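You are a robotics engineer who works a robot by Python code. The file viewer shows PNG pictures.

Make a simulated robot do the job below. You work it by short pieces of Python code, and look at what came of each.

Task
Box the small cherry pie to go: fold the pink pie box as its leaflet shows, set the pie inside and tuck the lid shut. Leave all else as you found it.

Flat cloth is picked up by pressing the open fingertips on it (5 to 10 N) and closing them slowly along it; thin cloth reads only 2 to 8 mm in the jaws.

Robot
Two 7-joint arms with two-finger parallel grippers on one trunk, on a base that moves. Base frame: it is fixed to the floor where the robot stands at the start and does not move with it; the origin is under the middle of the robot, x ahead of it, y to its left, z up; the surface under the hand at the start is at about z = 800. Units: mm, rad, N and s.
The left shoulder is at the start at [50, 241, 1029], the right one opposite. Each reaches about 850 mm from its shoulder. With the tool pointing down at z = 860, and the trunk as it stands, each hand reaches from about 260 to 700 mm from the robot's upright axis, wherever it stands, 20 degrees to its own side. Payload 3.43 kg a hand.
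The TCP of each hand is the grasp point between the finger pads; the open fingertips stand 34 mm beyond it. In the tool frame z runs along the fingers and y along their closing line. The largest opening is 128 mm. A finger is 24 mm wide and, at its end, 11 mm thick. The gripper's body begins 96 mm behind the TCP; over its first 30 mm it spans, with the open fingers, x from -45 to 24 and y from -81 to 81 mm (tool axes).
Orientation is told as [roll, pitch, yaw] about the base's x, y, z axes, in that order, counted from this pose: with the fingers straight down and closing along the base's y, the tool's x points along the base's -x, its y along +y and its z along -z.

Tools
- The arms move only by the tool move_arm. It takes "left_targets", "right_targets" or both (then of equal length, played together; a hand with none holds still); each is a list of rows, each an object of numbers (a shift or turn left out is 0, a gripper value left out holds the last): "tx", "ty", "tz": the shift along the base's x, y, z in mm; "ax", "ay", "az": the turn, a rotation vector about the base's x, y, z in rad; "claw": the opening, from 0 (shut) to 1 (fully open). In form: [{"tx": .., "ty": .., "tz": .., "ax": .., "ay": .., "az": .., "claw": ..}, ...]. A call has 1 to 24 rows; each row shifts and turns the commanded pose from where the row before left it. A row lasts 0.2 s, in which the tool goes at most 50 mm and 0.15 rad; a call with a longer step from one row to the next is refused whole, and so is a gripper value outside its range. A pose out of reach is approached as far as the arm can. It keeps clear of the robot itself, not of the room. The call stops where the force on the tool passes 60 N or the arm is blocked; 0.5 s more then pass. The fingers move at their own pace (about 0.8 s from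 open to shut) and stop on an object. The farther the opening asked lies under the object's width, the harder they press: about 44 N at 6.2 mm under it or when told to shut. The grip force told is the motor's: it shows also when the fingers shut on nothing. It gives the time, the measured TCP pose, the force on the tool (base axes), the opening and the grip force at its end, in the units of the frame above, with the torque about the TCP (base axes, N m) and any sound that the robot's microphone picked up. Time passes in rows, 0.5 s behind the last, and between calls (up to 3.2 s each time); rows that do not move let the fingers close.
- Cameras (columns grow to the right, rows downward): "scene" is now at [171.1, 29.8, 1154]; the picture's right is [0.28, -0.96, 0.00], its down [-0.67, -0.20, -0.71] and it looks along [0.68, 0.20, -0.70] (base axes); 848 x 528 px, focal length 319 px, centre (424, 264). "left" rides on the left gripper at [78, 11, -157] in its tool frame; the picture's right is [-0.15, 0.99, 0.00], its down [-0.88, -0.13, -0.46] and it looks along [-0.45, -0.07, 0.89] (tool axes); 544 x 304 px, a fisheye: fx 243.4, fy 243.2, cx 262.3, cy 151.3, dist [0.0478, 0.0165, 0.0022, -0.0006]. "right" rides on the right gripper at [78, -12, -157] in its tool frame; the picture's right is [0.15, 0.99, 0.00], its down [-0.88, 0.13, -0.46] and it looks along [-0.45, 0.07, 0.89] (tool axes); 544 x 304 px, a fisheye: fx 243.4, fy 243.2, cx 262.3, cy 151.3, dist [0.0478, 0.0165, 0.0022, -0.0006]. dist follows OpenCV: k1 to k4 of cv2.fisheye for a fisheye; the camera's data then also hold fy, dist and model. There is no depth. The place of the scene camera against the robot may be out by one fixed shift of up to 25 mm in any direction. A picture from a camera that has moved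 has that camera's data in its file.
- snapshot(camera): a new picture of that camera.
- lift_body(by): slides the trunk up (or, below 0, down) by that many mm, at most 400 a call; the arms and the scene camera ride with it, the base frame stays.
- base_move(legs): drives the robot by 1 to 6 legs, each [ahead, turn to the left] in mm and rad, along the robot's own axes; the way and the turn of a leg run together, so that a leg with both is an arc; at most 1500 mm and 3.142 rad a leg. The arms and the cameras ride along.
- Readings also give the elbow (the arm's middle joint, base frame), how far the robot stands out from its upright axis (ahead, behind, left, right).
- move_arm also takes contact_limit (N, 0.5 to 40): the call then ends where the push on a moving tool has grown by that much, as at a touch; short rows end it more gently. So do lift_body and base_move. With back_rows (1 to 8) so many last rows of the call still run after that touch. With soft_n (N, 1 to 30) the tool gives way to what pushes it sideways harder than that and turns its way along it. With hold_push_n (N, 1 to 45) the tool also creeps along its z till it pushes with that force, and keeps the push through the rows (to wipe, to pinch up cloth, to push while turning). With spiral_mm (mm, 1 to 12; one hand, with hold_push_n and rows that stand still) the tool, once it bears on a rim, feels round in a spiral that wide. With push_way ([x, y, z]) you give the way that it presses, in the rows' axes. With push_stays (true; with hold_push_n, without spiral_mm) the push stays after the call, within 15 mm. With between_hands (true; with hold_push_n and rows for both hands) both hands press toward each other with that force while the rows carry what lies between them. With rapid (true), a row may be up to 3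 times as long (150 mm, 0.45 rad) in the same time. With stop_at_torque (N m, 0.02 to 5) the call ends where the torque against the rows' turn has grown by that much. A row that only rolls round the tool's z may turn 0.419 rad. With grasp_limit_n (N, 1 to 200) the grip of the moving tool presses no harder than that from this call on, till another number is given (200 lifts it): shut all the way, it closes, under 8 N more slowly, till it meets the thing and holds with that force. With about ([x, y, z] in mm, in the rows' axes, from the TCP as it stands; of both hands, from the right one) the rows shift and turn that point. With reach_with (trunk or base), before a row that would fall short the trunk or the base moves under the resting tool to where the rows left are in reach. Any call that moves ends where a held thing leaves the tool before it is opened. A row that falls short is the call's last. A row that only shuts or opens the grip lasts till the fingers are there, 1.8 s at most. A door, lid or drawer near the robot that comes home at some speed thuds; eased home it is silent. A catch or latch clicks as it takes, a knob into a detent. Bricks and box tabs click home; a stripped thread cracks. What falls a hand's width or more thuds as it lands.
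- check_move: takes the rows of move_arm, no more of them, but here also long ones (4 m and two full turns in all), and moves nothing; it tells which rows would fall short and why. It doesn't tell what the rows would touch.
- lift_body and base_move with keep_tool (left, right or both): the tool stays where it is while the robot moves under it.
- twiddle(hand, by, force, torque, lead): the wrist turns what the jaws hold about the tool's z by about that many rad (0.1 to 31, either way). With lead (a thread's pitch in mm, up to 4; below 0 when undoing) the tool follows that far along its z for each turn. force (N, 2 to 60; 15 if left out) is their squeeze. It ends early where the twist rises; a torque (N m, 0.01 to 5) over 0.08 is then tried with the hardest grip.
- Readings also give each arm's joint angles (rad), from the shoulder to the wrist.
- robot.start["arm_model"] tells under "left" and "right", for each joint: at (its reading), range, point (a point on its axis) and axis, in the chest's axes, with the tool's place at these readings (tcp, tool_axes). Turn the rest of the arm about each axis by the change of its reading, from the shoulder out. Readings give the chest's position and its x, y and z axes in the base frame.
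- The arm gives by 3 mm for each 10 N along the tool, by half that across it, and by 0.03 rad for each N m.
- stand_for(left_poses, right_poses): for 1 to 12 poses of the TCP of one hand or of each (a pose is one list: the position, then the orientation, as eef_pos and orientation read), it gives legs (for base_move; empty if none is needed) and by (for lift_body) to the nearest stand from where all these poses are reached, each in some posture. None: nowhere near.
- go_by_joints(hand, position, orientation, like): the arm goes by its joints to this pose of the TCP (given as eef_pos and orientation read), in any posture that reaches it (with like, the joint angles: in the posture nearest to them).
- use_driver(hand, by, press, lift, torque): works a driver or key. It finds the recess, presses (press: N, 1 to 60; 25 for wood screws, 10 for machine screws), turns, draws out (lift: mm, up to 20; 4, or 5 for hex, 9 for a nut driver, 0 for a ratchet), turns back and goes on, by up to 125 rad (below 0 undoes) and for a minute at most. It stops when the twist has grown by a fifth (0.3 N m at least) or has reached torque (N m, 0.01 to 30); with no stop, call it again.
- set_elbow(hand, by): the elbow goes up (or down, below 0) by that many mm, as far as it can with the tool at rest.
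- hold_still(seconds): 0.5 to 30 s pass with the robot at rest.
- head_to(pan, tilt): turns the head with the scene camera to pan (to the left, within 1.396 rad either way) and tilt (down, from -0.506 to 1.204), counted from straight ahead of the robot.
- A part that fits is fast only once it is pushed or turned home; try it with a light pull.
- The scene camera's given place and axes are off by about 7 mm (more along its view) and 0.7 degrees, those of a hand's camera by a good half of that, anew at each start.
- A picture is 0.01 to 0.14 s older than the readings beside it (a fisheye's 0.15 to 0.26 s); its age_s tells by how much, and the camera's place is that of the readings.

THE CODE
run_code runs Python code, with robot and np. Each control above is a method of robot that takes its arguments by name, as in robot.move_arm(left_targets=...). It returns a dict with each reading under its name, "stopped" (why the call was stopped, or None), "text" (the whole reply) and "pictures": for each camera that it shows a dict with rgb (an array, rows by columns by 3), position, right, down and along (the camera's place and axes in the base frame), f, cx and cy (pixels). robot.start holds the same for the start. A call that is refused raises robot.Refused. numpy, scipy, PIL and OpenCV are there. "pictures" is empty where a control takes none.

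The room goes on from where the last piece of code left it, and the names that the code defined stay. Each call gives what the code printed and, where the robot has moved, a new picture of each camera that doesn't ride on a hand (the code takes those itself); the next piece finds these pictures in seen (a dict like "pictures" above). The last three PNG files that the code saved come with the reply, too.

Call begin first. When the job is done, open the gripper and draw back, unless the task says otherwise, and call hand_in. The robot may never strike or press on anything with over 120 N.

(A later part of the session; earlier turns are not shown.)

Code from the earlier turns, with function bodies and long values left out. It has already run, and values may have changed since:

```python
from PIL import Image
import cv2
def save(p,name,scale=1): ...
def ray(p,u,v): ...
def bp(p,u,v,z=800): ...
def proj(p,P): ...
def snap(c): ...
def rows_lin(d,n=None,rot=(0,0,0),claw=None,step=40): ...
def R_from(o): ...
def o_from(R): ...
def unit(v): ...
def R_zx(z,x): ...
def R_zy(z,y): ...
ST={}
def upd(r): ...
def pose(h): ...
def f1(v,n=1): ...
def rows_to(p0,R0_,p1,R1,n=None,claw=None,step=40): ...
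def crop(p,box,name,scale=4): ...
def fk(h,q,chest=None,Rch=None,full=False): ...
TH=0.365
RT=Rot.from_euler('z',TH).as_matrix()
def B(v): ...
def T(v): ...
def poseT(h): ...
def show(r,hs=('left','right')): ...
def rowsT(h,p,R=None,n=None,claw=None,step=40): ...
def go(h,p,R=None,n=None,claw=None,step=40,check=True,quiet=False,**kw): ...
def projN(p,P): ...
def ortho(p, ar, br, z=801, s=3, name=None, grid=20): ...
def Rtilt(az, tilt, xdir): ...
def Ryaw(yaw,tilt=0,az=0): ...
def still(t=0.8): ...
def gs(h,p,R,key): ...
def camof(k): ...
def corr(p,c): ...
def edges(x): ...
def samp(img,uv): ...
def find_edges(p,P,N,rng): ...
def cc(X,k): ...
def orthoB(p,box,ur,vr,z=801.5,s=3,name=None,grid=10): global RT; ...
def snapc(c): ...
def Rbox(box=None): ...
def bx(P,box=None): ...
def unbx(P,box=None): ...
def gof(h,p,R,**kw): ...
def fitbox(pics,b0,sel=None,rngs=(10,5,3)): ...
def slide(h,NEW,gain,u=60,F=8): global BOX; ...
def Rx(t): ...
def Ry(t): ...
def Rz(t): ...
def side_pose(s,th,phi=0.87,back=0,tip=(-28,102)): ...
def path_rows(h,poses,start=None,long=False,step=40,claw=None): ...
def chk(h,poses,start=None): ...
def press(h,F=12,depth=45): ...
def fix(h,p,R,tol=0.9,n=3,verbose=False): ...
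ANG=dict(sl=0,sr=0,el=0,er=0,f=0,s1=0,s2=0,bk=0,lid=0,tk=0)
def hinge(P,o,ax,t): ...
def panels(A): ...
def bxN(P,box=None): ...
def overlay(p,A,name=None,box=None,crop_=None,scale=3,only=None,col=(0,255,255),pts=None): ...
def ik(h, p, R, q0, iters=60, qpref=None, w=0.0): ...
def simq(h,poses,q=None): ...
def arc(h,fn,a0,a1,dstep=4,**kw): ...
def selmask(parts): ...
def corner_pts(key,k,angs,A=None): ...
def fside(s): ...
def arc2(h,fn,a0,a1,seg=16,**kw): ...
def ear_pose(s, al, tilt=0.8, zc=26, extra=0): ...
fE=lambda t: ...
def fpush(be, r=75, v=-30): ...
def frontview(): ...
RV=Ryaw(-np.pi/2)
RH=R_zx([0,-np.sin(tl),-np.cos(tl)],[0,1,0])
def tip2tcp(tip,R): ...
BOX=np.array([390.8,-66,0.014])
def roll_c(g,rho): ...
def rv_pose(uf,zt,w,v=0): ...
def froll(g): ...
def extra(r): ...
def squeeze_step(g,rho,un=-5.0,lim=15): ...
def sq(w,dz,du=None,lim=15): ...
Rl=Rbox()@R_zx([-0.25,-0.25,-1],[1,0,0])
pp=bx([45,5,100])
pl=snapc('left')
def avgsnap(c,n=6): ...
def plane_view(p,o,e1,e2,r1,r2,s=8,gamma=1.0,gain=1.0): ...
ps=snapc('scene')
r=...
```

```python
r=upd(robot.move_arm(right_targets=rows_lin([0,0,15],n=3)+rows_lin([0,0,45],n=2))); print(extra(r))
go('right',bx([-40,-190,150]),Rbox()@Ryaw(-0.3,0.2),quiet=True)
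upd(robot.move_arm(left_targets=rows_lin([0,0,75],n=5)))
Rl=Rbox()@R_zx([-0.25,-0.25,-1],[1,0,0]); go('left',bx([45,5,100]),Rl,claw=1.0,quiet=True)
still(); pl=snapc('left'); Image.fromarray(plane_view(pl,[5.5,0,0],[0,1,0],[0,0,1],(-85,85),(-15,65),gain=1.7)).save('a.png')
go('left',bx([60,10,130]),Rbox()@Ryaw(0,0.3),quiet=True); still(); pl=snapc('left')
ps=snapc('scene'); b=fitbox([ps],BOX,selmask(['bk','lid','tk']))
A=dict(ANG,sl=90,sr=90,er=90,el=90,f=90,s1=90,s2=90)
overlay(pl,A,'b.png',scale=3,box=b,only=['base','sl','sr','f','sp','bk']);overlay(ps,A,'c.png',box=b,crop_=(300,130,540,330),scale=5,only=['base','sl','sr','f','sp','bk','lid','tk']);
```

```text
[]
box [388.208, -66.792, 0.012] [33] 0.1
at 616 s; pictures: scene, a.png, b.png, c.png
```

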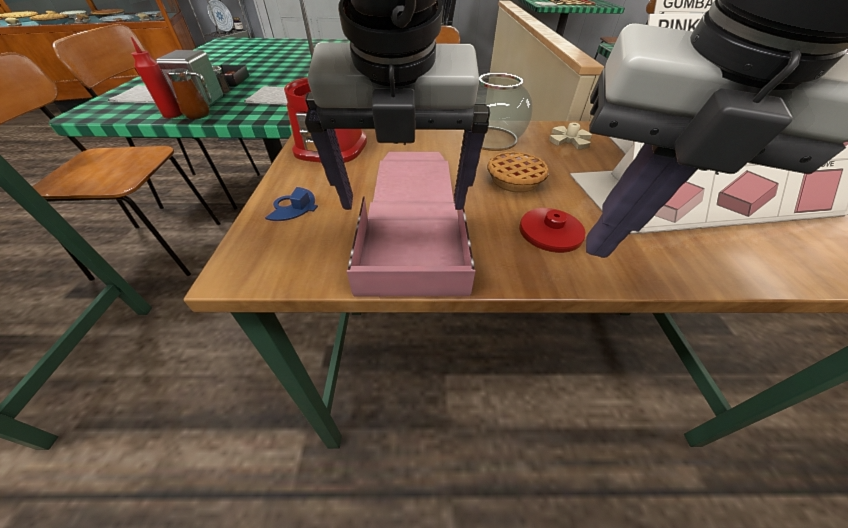

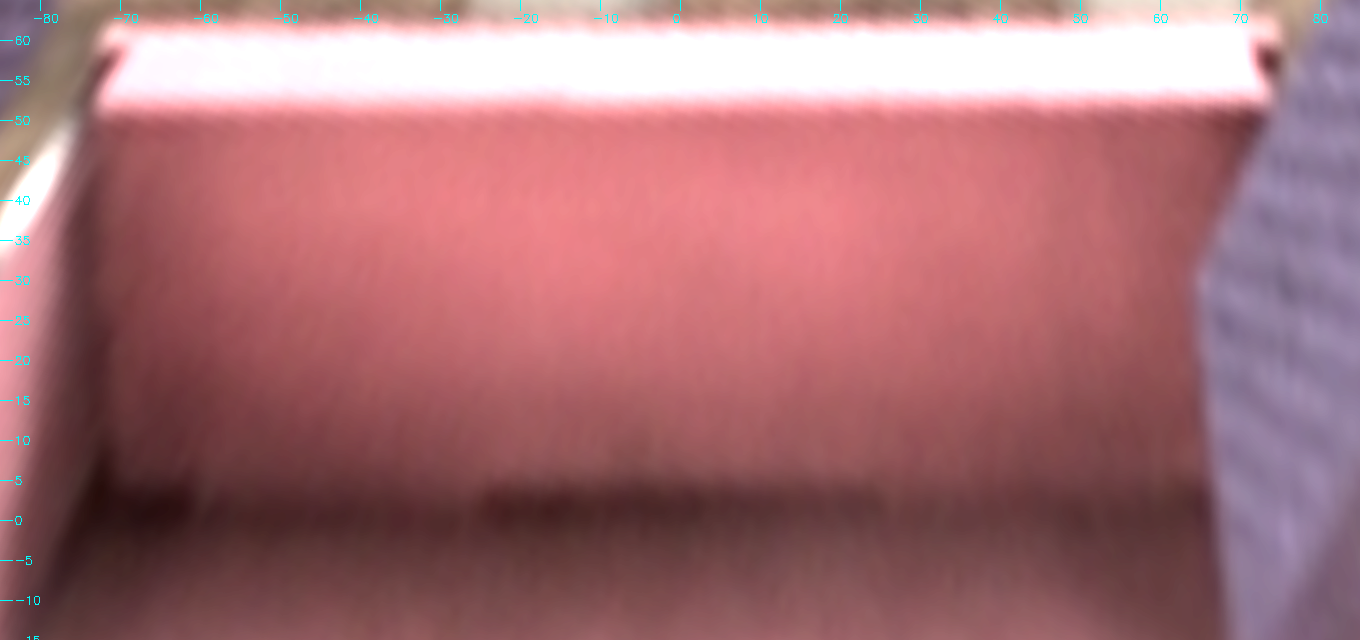

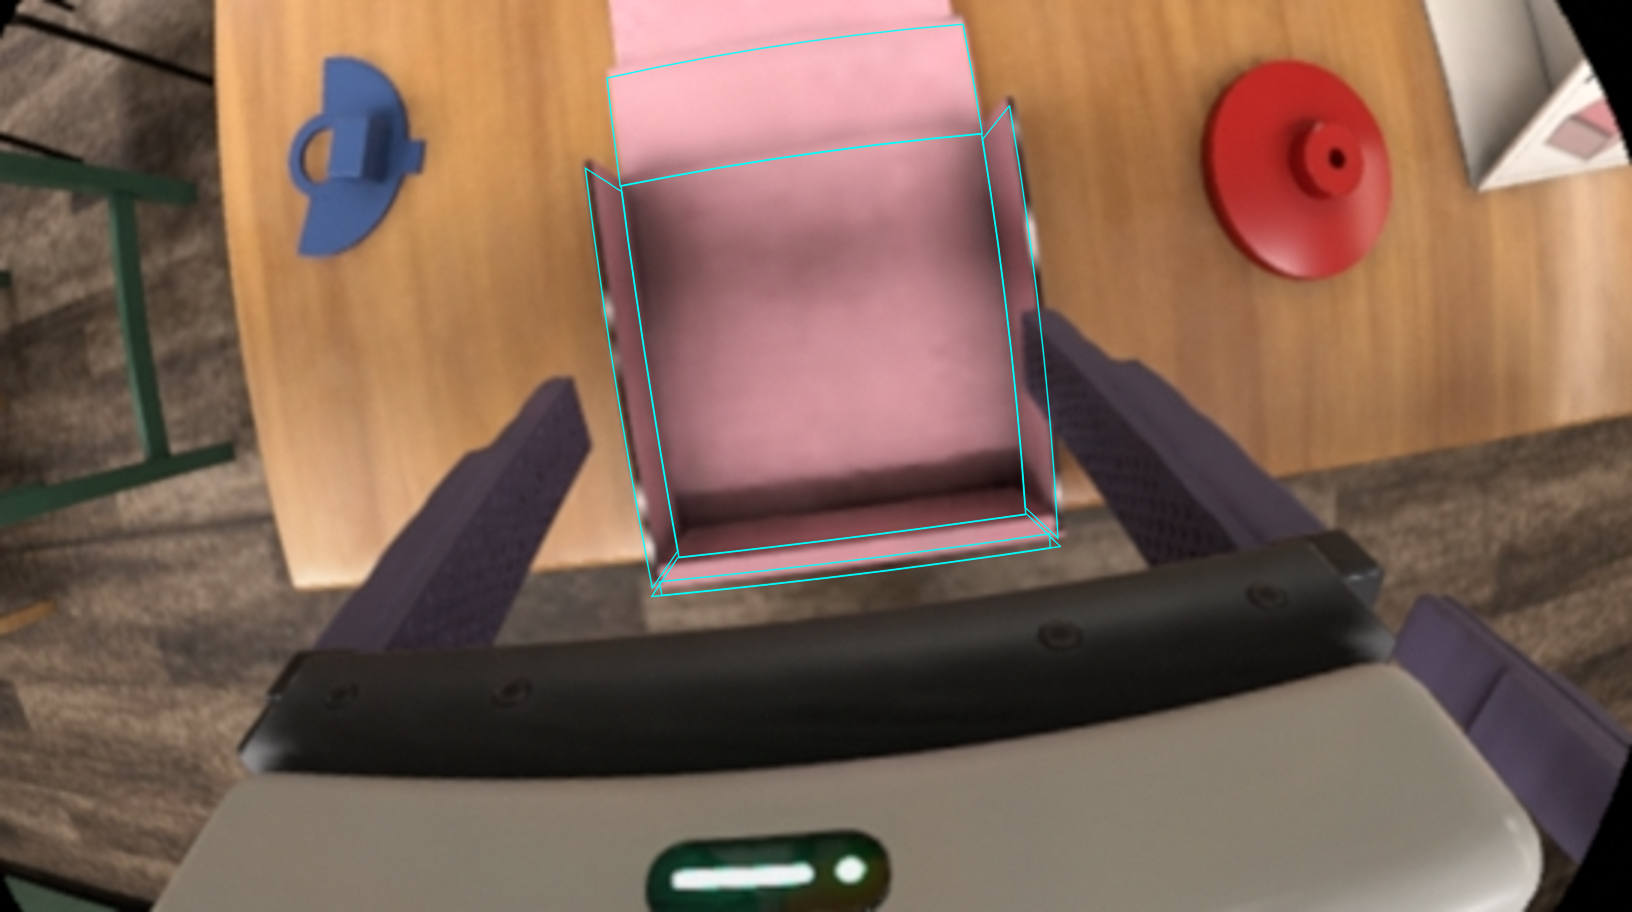

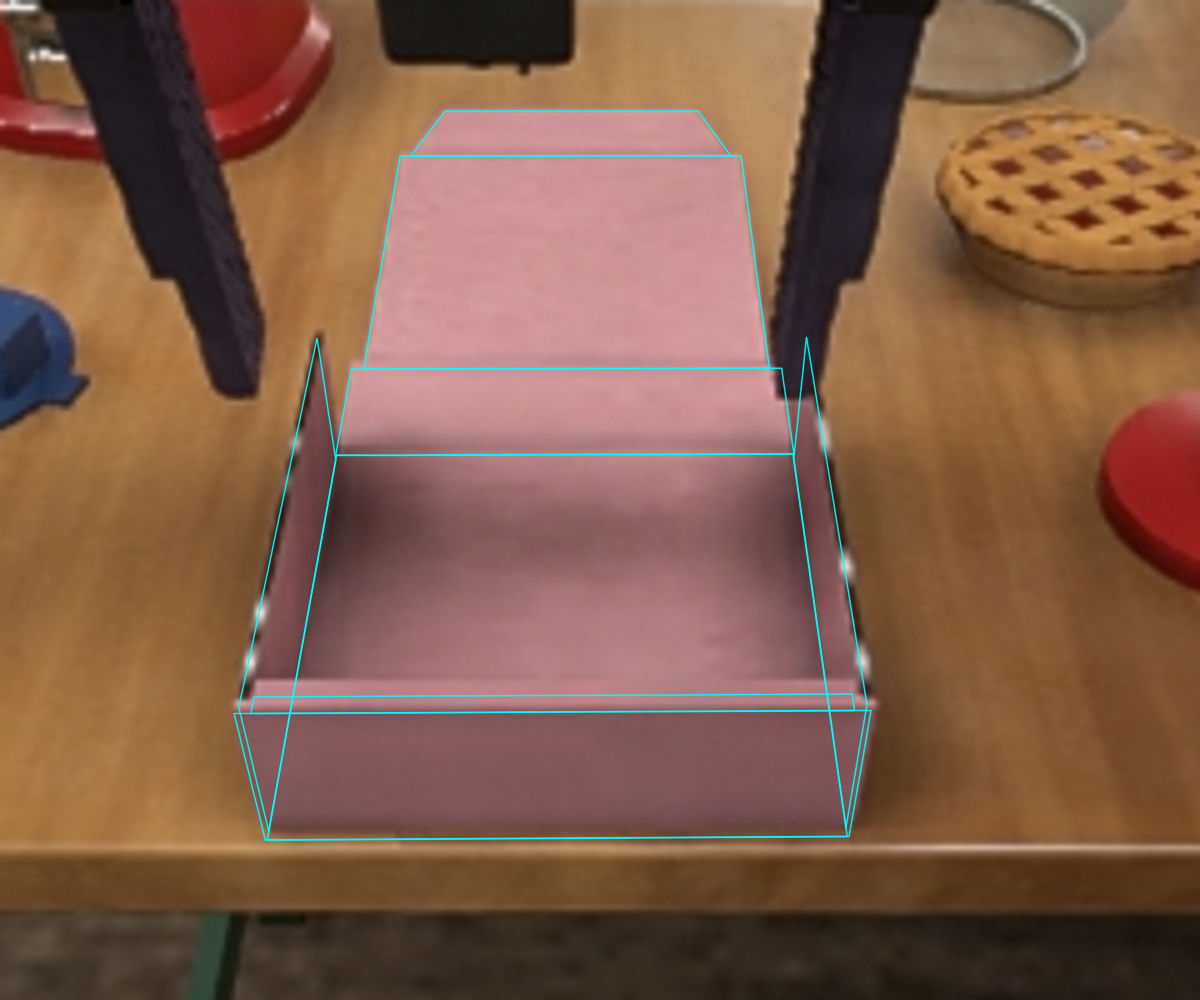

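```python
BOX=np.array([391,-66.5,0.013])
TAU=np.radians(62)
def tray_pose(th,xs=1,slide=None,lift=None,back=0,box=None):
    z=np.array([0,-np.sin(TAU),-np.cos(TAU)]); R=R_zx(z,[0,0,xs]); p=np.array([1,26,38.])-z*(34+back)
    d=np.degrees(th)
    slide=np.interp(d,[0,10,90],[0,0,-110]) if slide is None else slide
    lift=np.interp(d,[0,8],[0,1.0]) if lift is None else lift
    h=np.array([160,0,1.]); Q=Ry(th)
    return bx(h+Q@(p-h)+np.array([slide,0,lift]),box),Rbox(box)@Q@R
for xs in (1,-1):
    p,R=tray_pose(0,xs,back=60)
    seq=[(p+np.array([0,0,30]),R),(p,R)]+[tray_pose(np.radians(t),xs) for t in range(0,101,10)]
    chk('left',seq)
simq('left',[tray_pose(np.radians(t),1) for t in range(0,101,10)])
```

```text
left hand would fall short: row 13 (row 13: joint 6 at its end (1 is at the shoulder); short by 24.0 mm and 0.14 rad; no clear posture reaches the last pose from here; it does with the base 100.0 mm ahead and 0.0 to the left; it does with the tool turned by [0.419, -0.017, 0.314] rad about the base axes; with reach_with the robot looks for a place from which the rows are in reach)
left hand would fall short: row 13 (row 13: joint 6, 7 at its end (1 is at the shoulder); short by 23.0 mm and 0.14 rad; no clear posture reaches the last pose from here; it does with the base 100.0 mm ahead and 0.0 to the left; it does with the tool turned by [0.419, -0.017, 0.314] rad about the base axes; with reach_with the robot looks for a place from which the rows are in reach)
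0 [1.31, 0.97, -1.45, 1.87, -0.85, 0.77, -1.07] 0.001
1 [1.38, 0.9, -1.44, 1.75, -0.74, 0.92, -0.96] 0.0
2 [1.43, 0.86, -1.43, 1.66, -0.65, 1.04, -0.83] 0.0
3 [1.47, 0.8, -1.44, 1.54, -0.56, 1.15, -0.72] 0.0
4 [1.49, 0.73, -1.44, 1.41, -0.48, 1.27, -0.62] 0.0
5 [1.51, 0.66, -1.46, 1.26, -0.4, 1.38, -0.52] 0.0
6 [1.51, 0.58, -1.47, 1.09, -0.32, 1.49, -0.42] 0.0
7 [1.5, 0.49, -1.48, 0.91, -0.25, 1.6, -0.31] 0.0
8 [1.47, 0.38, -1.49, 0.69, -0.18, 1.72, -0.21] 0.0
9 [1.45, 0.24, -1.5, 0.4, -0.12, 1.88, -0.1] 0.0
10 [1.4, 0.24, -1.47, 0.4, -0.08, 1.85, 0.04] 0.068
at 616 s; pictures: scene
```

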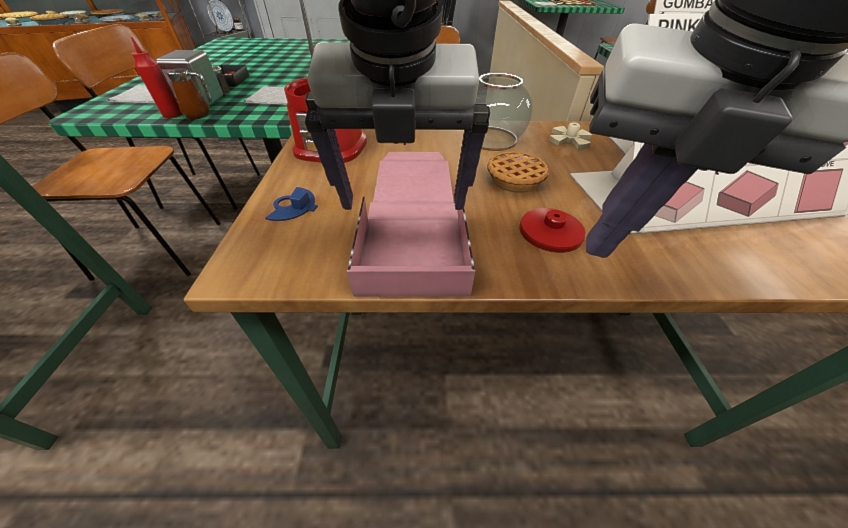

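```python
go('right',bx([-100,-250,170]),quiet=True)
p,R=tray_pose(0,1,back=70); go('left',p+np.array([-70,0,40]),R,claw=28/128,quiet=True)
r=upd(robot.base_move(legs=[[70,0]])); print(T(r['robot x, y, heading'][:2]+[0]),r['robot x, y, heading'][2]-TH,r['stopped'])
ok=chk('left',[(p+np.array([0,0,30]),R),(p,R)]+[tray_pose(np.radians(t),1) for t in range(0,101,10)])
gof('left',p,R)
p,R=tray_pose(0,1); r=go('left',p,R,n=8,contact_limit=3,quiet=True); print(r['stopped']); still(0.5); print(fix('left',p,R))
still(0.5); save(snapc('left'),'a.png',2.5)
```

```text
[ 22.1 -66.    0. ] 0.0050000000000000044 None
every row is in reach
left err [0.2, 0.4, 0.1]
stopped in row 8 (left hand): the force on the tool changed by as much as was asked; the commanded pose now lies on the row's line, as far along as the tool got
[ 0.7 -0.1  0.8]
at 631 s; pictures: scene, a.png
```

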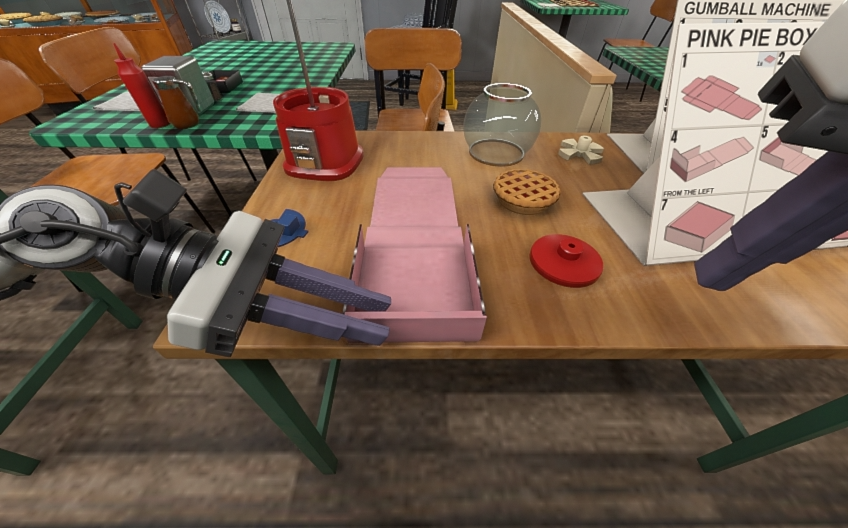

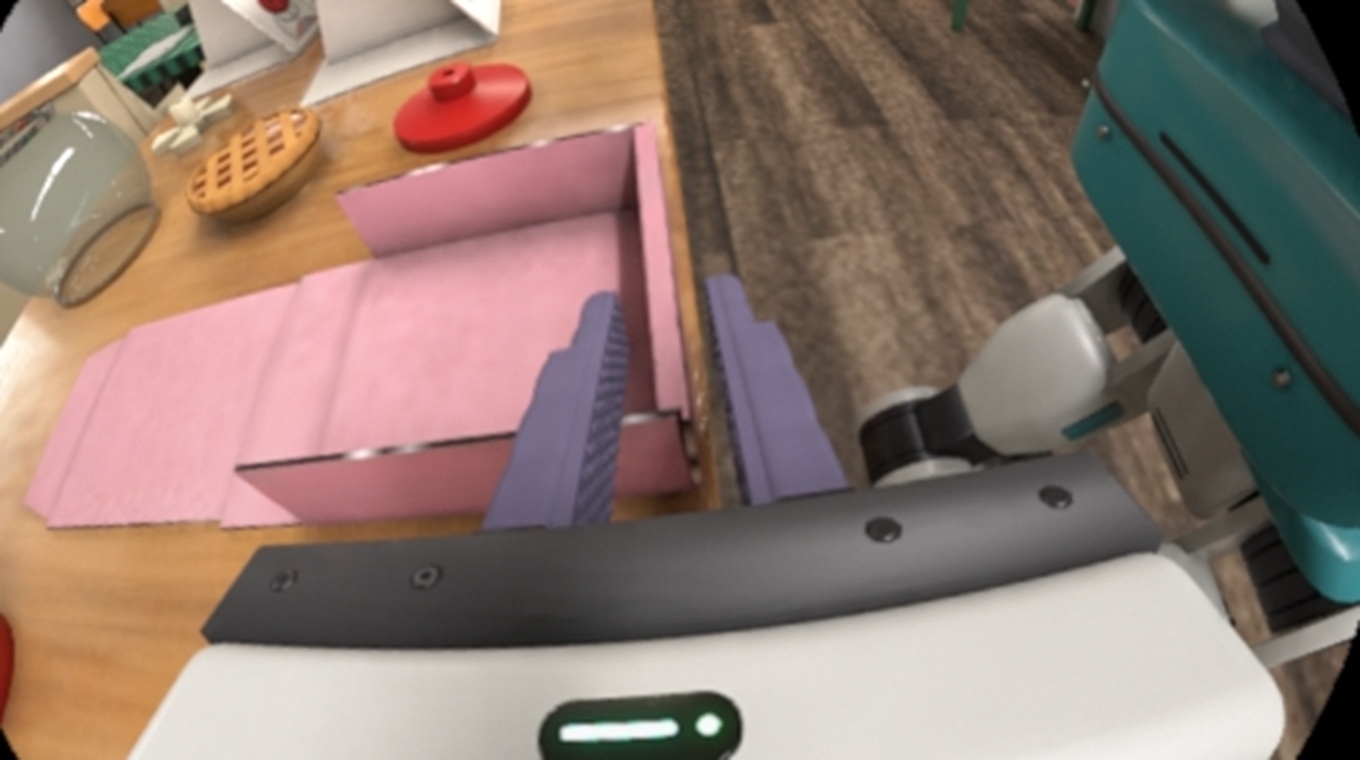

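```python
show(ST,['left']); print(ST['left_mean force'])
ps=snapc('scene'); pl=snapc('left'); b=fitbox([ps],BOX,selmask(['bk','lid','tk']))
A=dict(ANG,sl=90,sr=90,er=90,el=90,f=90,s1=90,s2=90)
overlay(pl,A,'b.png',scale=3,only=['base','sl','sr','f','sp','bk']);overlay(ps,A,'c.png',crop_=(290,150,530,360),scale=5,only=['base','sl','sr','f','sp','bk','lid','tk']);
```

```text
t=630.8 stopped=None chest z 1027.7
 left T-pos [391.9, -10.7, 854.8] z[0.01, -0.88, -0.47] y[-1.0, -0.01, -0.01] F [0.7, 1.6, 5.5] Tq [0.09, -0.12, 0.01] w 28.2 g 0.1
    q [1.269, 1.11, -1.443, 2.152, -0.977, 0.663, -0.937] elbow [218.0, 444.0, 987.0]
[0.29, 1.71, 5.41]
box [391.082, -70.796, 0.019] [35] 0.1
at 631 s; pictures: b.png, c.png
```

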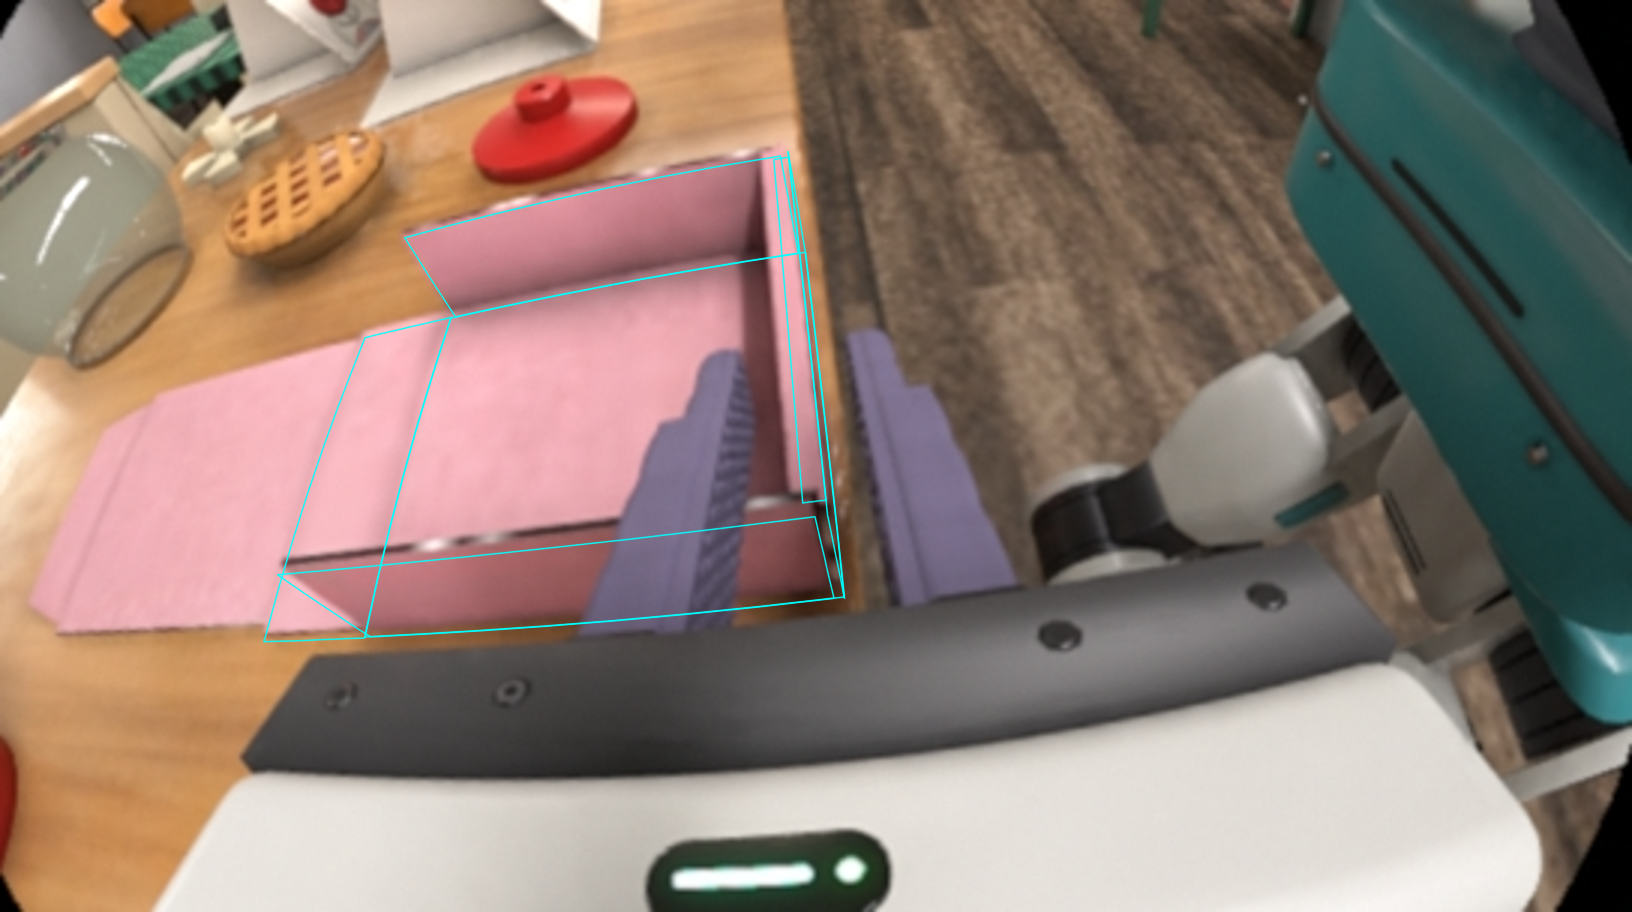

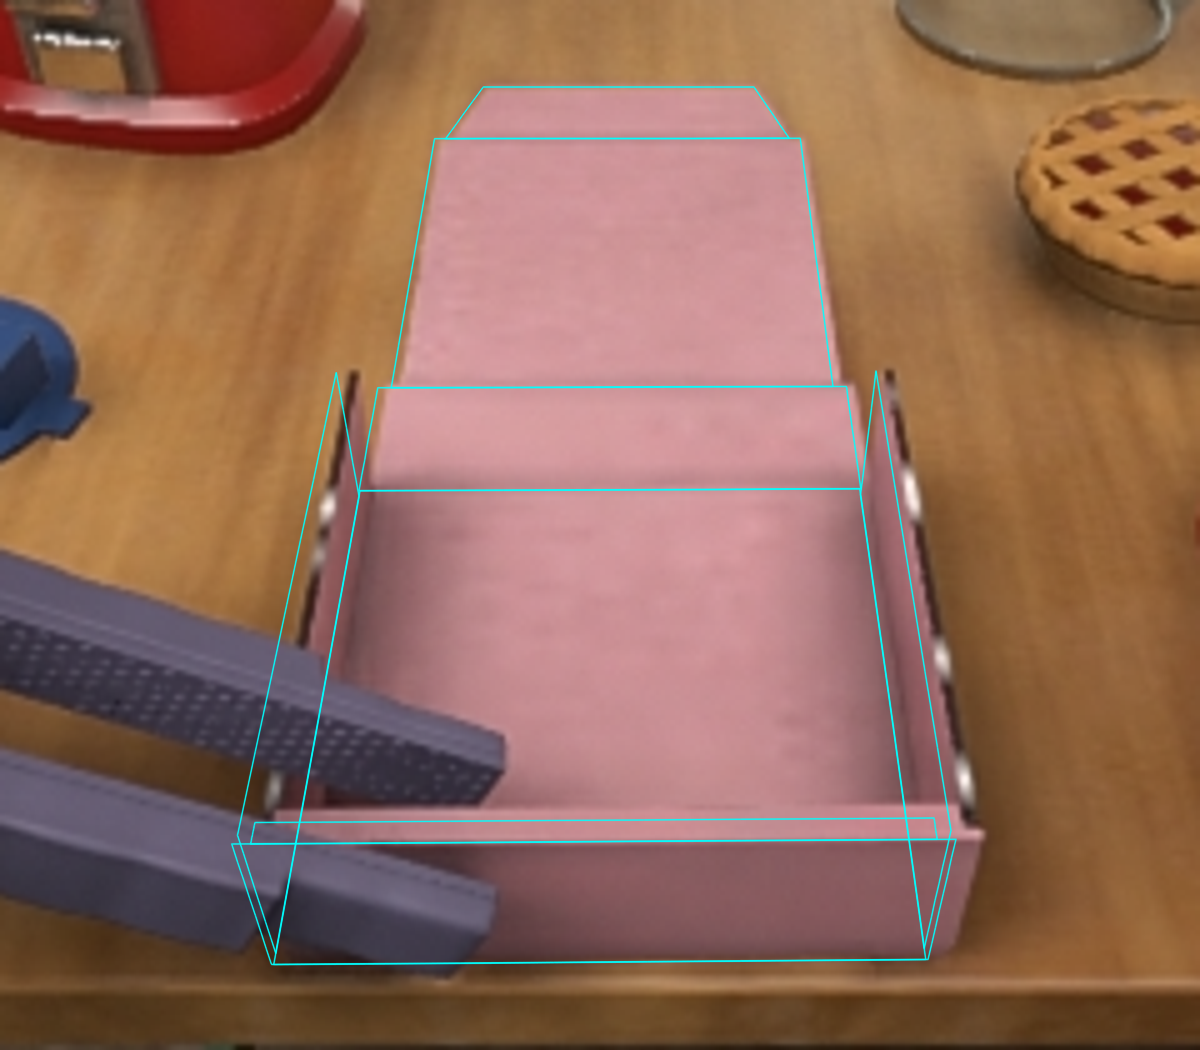

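```python
r=upd(robot.move_arm(left_targets=rows_lin([0,0,6.5],n=2)+[{},{}])); print(r['left_ft_force'])
still(0.5); ps=snapc('scene'); b=fitbox([ps],[391,-70.8,0.019],selmask(['bk','lid','tk'])); BOX=np.array([391.5,b[1],b[2]])
r=upd(robot.move_arm(left_targets=[dict(claw=0)]+[{}]*3,grasp_limit_n=25)); show(r,['left'])
still(0.5); ps=snapc('scene'); b=fitbox([ps],BOX,selmask(['bk','lid','tk'])); BOX=np.array([391.5,b[1],b[2]])
p0,Rc=poseT('left'); G_p=unbx(p0); G_R=Rbox().T@Rc; print(G_p,G_R.round(3))
def fT(th):
    d=np.degrees(th); slide=np.interp(d,[0,10,90],[0,0,-100]); lift=np.interp(d,[0,8],[0,1.0])
    h=np.array([160,0,1.]); Q=Ry(th)
    return bx(h+Q@(G_p-h)+np.array([slide,0,lift])),Rbox()@Q@G_R
arc2('left',fT,0,30,seg=10,dstep=2.5); still(0.5)
```

```text
[0.2, 1.0, 0.0]
box [391.003, -70.971, 0.02] [35] 0.09
t=634.4 stopped=None chest z 1027.7
 left T-pos [391.3, -12.4, 860.2] z[0.01, -0.88, -0.47] y[-1.0, -0.01, -0.0] F [-0.7, 0.3, 1.2] Tq [0.01, -0.03, 0.03] w 8.5 g 25.0
    q [1.279, 1.107, -1.438, 2.154, -0.972, 0.672, -0.922] elbow [220.0, 446.0, 986.0]
box [388.469, -70.979, 0.014] [36] 0.07
[ 0.6 58.6 60.2] [[-0.  -1.   0. ]
 [-0.5  0.  -0.9]
 [ 0.9 -0.  -0.5]]
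ang 10.0 err [-2.4, 1.3, -1.2] [-0.003, 0.004, -0.003] F [0.4, -0.4, -0.2] Tq [0.01, -0.06, -0.01] oF [-0.9, -0.4, -0.9] q [1.33, 1.05, -1.4, 2.05, -0.84, 0.82, -0.82] 
ang 20.0 err [0.2, 1.2, -1.6] [-0.007, -0.0, -0.001] F [0.0, 0.1, 0.4] Tq [0.06, -0.28, -0.02] oF [0.4, 0.2, -0.5] q [1.37, 1.0, -1.37, 1.95, -0.72, 0.94, -0.72] 
ang 30.0 err [-1.1, 0.3, 0.4] [-0.004, -0.003, -0.002] F [0.1, 0.4, 2.2] Tq [0.11, -0.25, 0.02] oF [-0.3, -0.1, -0.4] q [1.41, 0.94, -1.36, 1.84, -0.63, 1.05, -0.61]
at 639 s; pictures: scene
```

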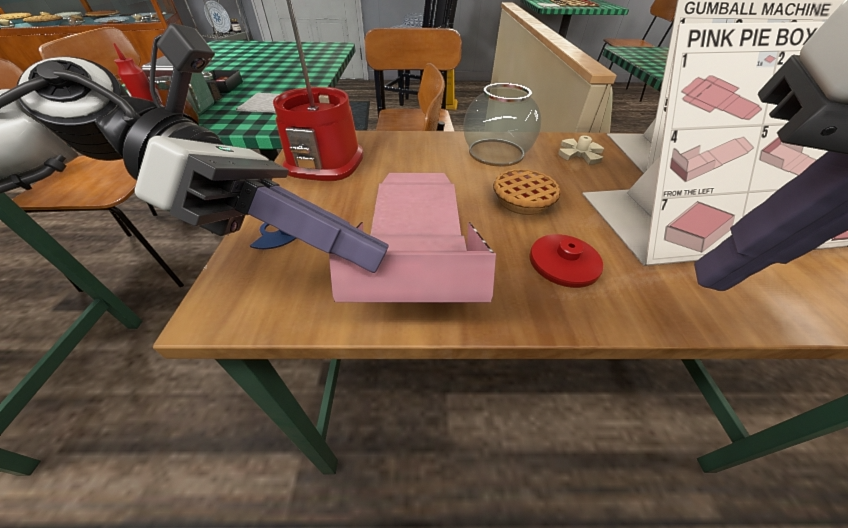

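```python
arc2('left',fT,30,60,seg=15,dstep=3); still(0.6)
save(snapc('left'),'a.png',2.5)
Rv=R_zx([0.35,0.75,-0.56],[0,0,1])
pv=np.array([420,-250,900.])
if chk('right',[(pv,Rv)]): go('right',pv,Rv,claw=1)
still(); save(snapc('right'),'b.png',2.5)
```

```text
ang 45.0 err [-1.1, 1.6, -2.9] [-0.003, -0.003, -0.003] F [2.1, 0.6, 1.4] Tq [0.03, -0.39, -0.02] oF [-0.7, -0.1, 0.2] q [1.46, 0.85, -1.4, 1.65, -0.47, 1.19, -0.48] 
ang 60.0 err [-0.1, 1.0, -2.2] [-0.003, 0.0, 0.002] F [1.5, -0.2, 1.8] Tq [0.11, -0.38, 0.0] oF [-0.3, 0.4, 0.5] q [1.46, 0.75, -1.41, 1.44, -0.35, 1.33, -0.34] 
every row is in reach
t=645.9 stopped=None chest z 1026.3
 right T-pos [421.4, -247.8, 898.4] z[0.35, 0.75, -0.57] y[0.91, -0.42, -0.0] F [0.3, -0.4, 1.1] Tq [0.02, -0.01, 0.0] w 127.3 g 0.2
    q [1.74, 1.518, -1.721, 2.265, -1.051, 0.709, -0.621] elbow [108.0, -616.0, 1028.0]
at 647 s; pictures: scene, a.png, b.png
```

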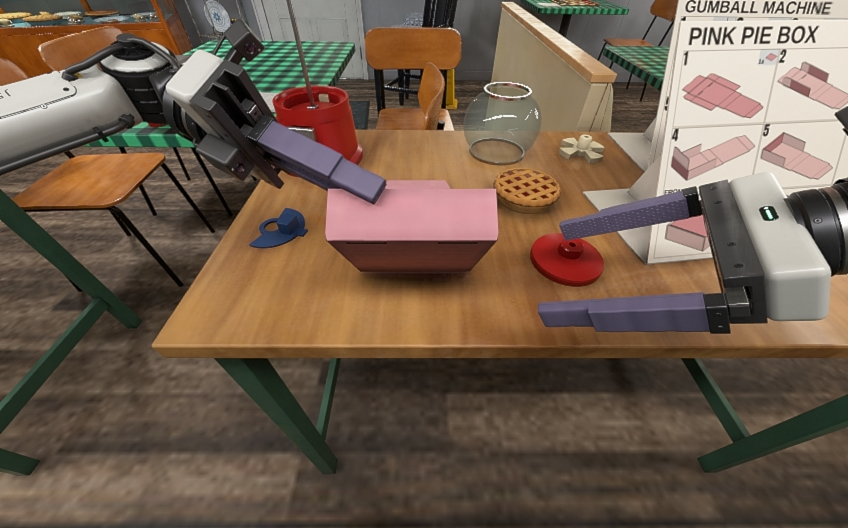

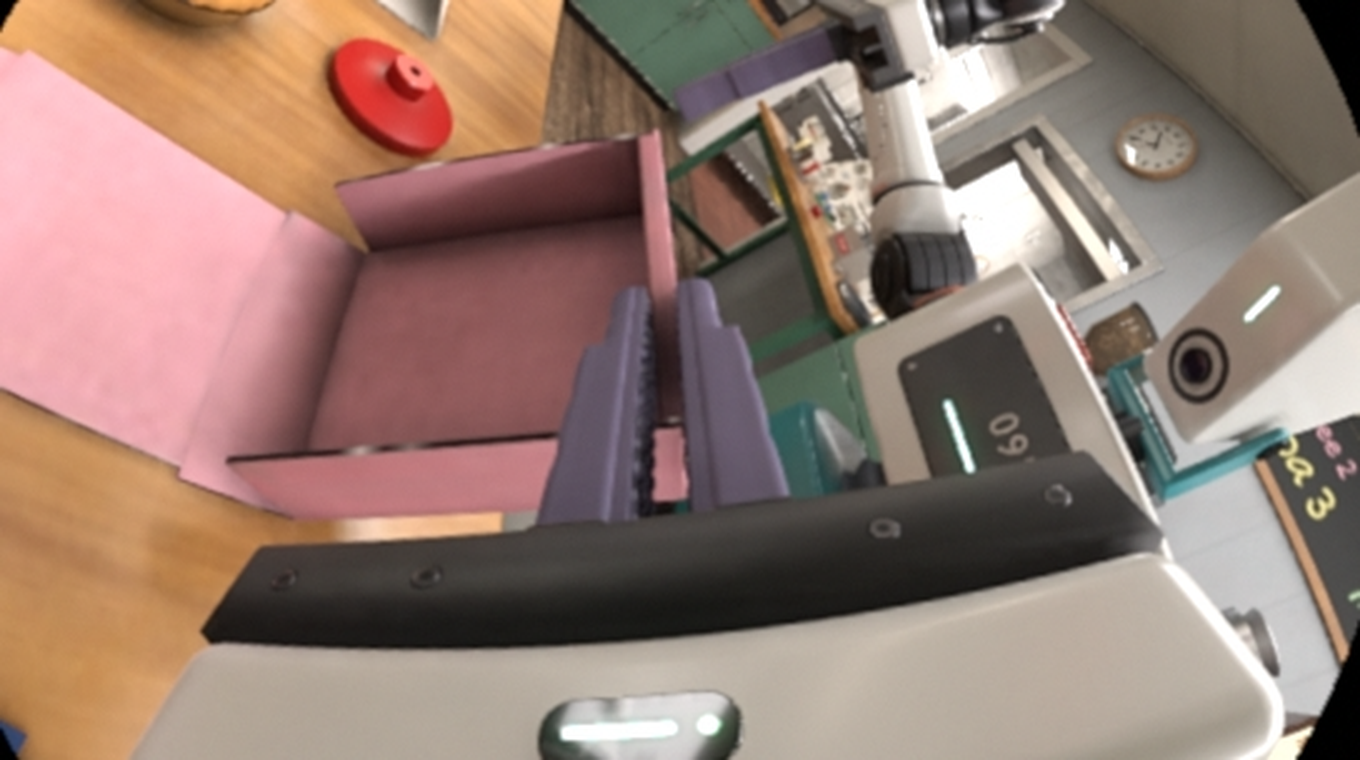

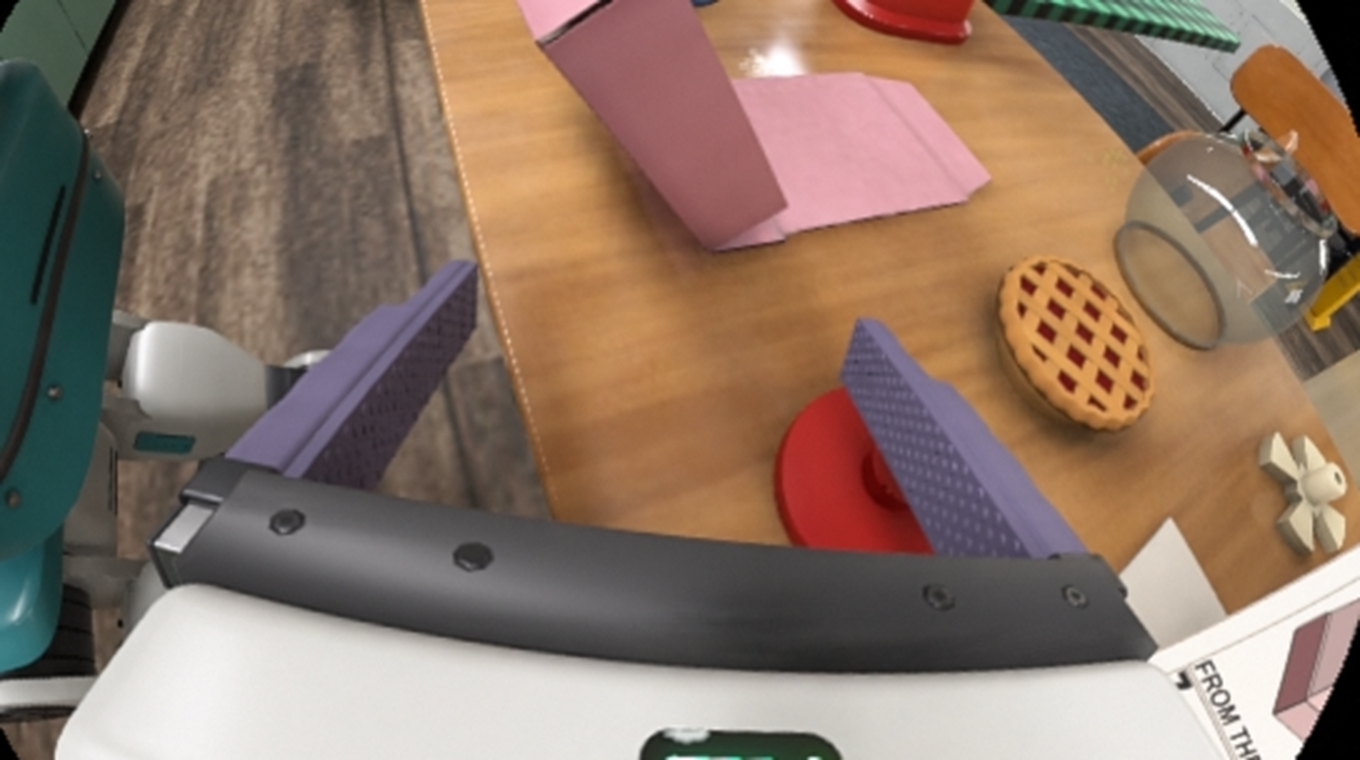

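```python
def cam_in_tray(h='left'):
    p=snapc(h); pt,Rt=pose(h); p0=B(bx(G_p)); R0_=RT@Rbox()@G_R; Q=R0_@Rt.T
    q=dict(p); q['position']=p0+Q@(p['position']-pt)
    for k in ('right','down','along'): q[k]=Q@p[k]
    return q
arc2('left',fT,60,90,seg=10,dstep=2.5); still(0.6)
A=dict(ANG,sl=90,sr=90,er=90,el=90,f=90,s1=90,s2=90,bk=85)
overlay(cam_in_tray(),A,'a.png',crop_=(0,0,320,240),scale=4.5,only=['base','sl','sr','bk','lid']); overlay(snapc('right'),None,'b.png',crop_=(180,0,420,140),scale=5);
```

```text
ang 70.0 err [-0.9, 0.7, -1.3] [-0.0, 0.005, -0.001] F [0.8, -0.4, 1.6] Tq [0.02, -0.24, -0.05] oF [-0.1, 0.1, -0.2] q [1.45, 0.68, -1.42, 1.3, -0.28, 1.42, -0.24] 
ang 80.0 err [-0.5, 0.7, -1.4] [0.001, 0.001, 0.003] F [1.1, 0.6, 3.6] Tq [0.14, -0.24, -0.02] oF [0.1, -0.1, 0.7] q [1.43, 0.61, -1.43, 1.16, -0.21, 1.5, -0.15] 
ang 90.0 err [-1.0, 1.2, 0.8] [-0.005, 0.004, 0.001] F [2.9, -0.2, 6.9] Tq [0.25, -0.13, -0.07] oF [-0.0, 0.2, 0.8] q [1.39, 0.53, -1.44, 1.01, -0.15, 1.58, -0.05]
at 651 s; pictures: scene, a.png, b.png
```

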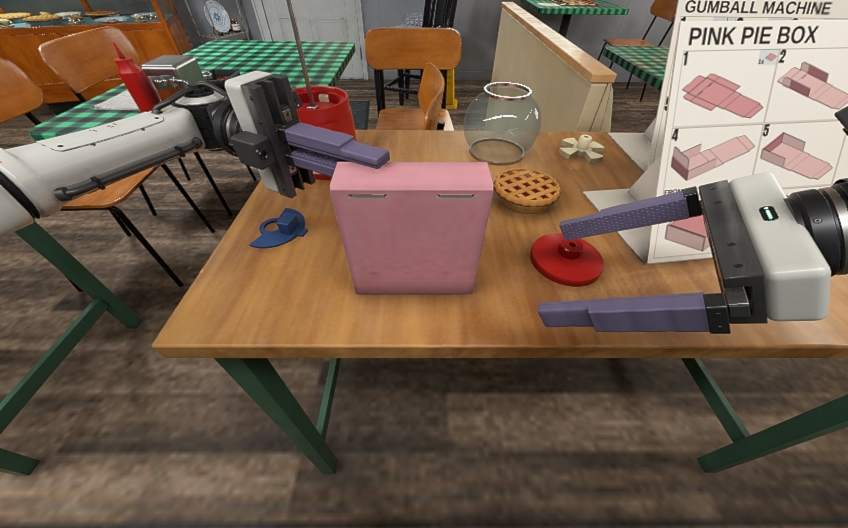

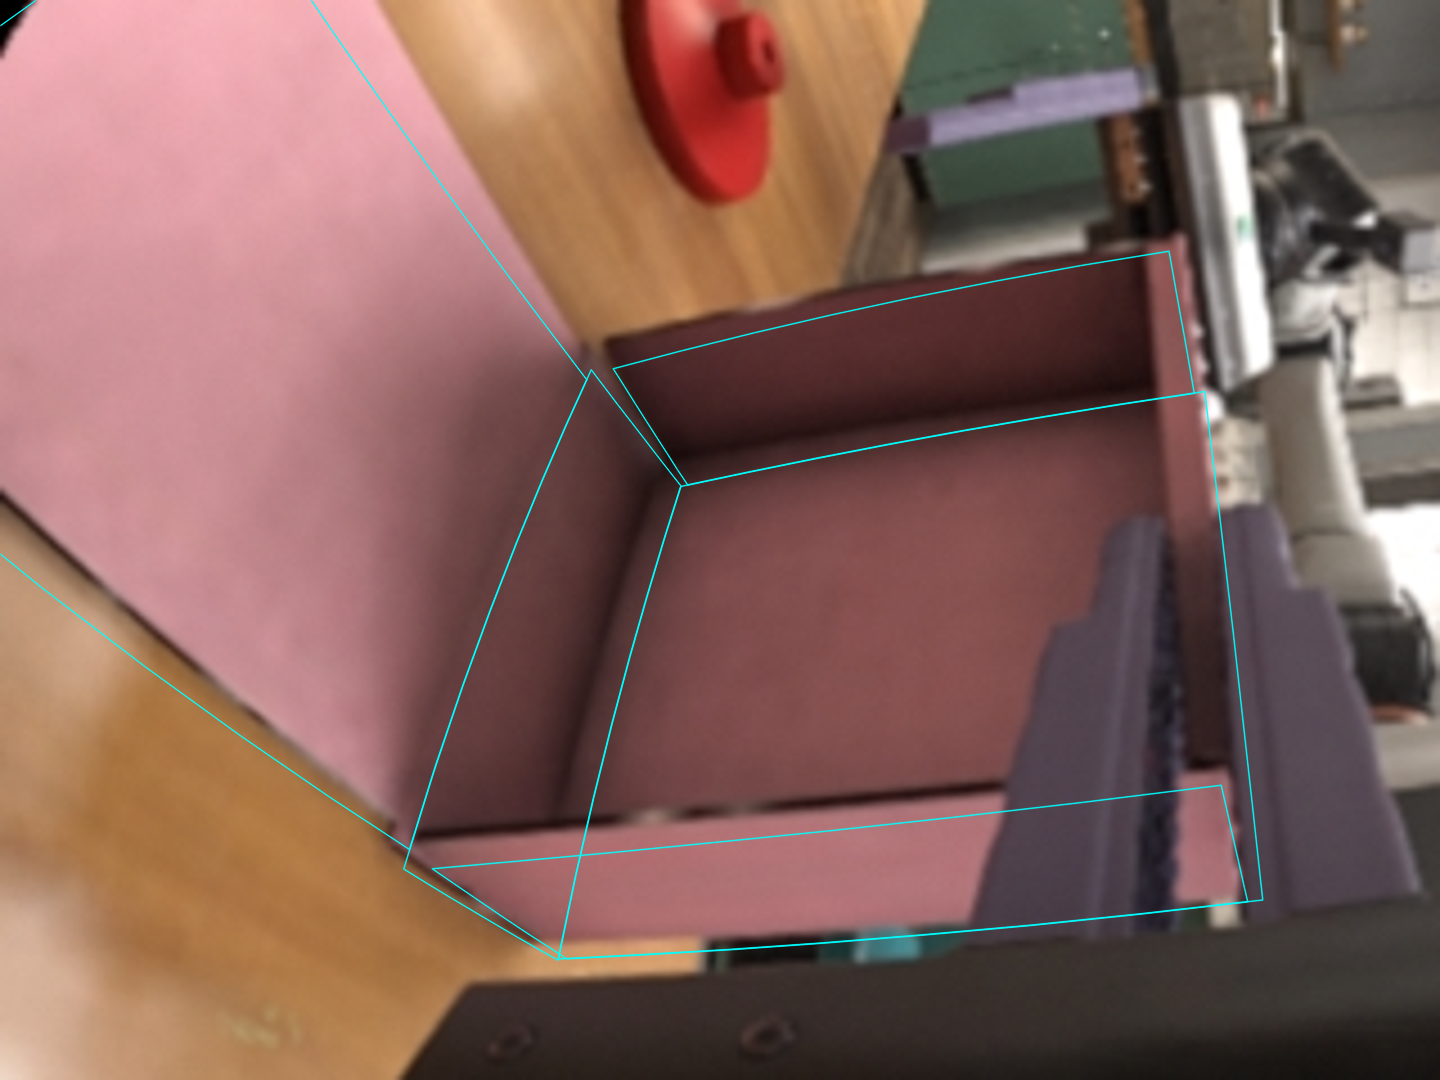

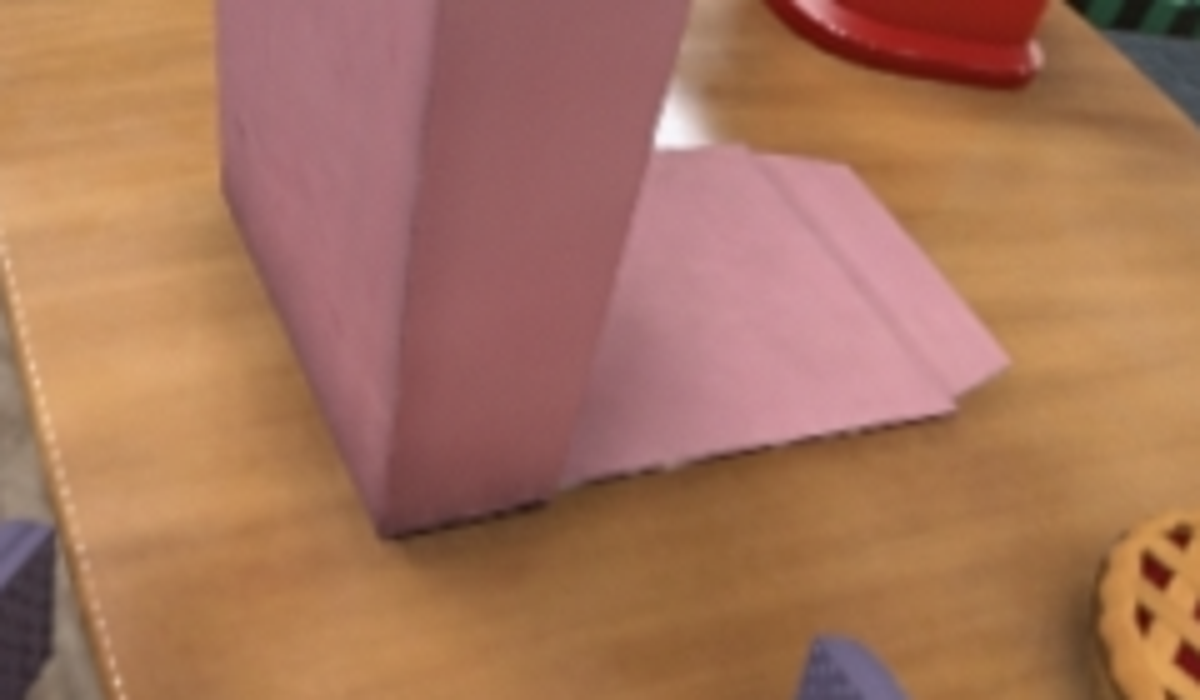

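```python
def fT2(th):
    p,R=fT(th); return p,R
for a in (90,92):
    arc('left',fT,a,a+2,dstep=1)
r=still(1); print(r['left_mean force'],T(r['left_ft_torque']))
i1=overlay(snapc('right'),None,crop_=(230,20,350,120),scale=6); i2=overlay(snapc('left'),None,crop_=(70,50,190,150),scale=6)
for i in range(4): r=still(30); print(f1(T(r['left_mean force']),2),f1(T(r['left_ft_torque']),2))
Image.fromarray(np.hstack([i1,i2])).save('a.png')
```

```text
ang 92 err [0.0, -0.0, 1.5] [0.001, 0.003, 0.001] F [0.9, -1.2, 4.6] Tq [0.09, -0.01, -0.03] oF [-0.0, -0.3, 0.4] q [1.39, 0.51, -1.44, 0.96, -0.14, 1.61, -0.03] 
ang 94 err [-0.2, 1.0, 1.7] [0.002, 0.006, 0.001] F [0.2, -0.2, 4.4] Tq [0.11, -0.08, -0.04] oF [-0.4, -0.6, 0.2] q [1.38, 0.49, -1.45, 0.92, -0.12, 1.63, -0.01] 
[1.08, 0.57, 4.9] [ 0.1 -0.1 -0. ]
[1.02, 0.08, 5.01] [0.09, -0.08, 0.0]
[0.96, 0.06, 4.92] [0.07, -0.07, -0.01]
[0.93, 0.06, 4.99] [0.07, -0.08, -0.01]
[0.81, 0.11, 4.9] [0.11, -0.07, -0.01]
at 774 s; pictures: scene, a.png
```

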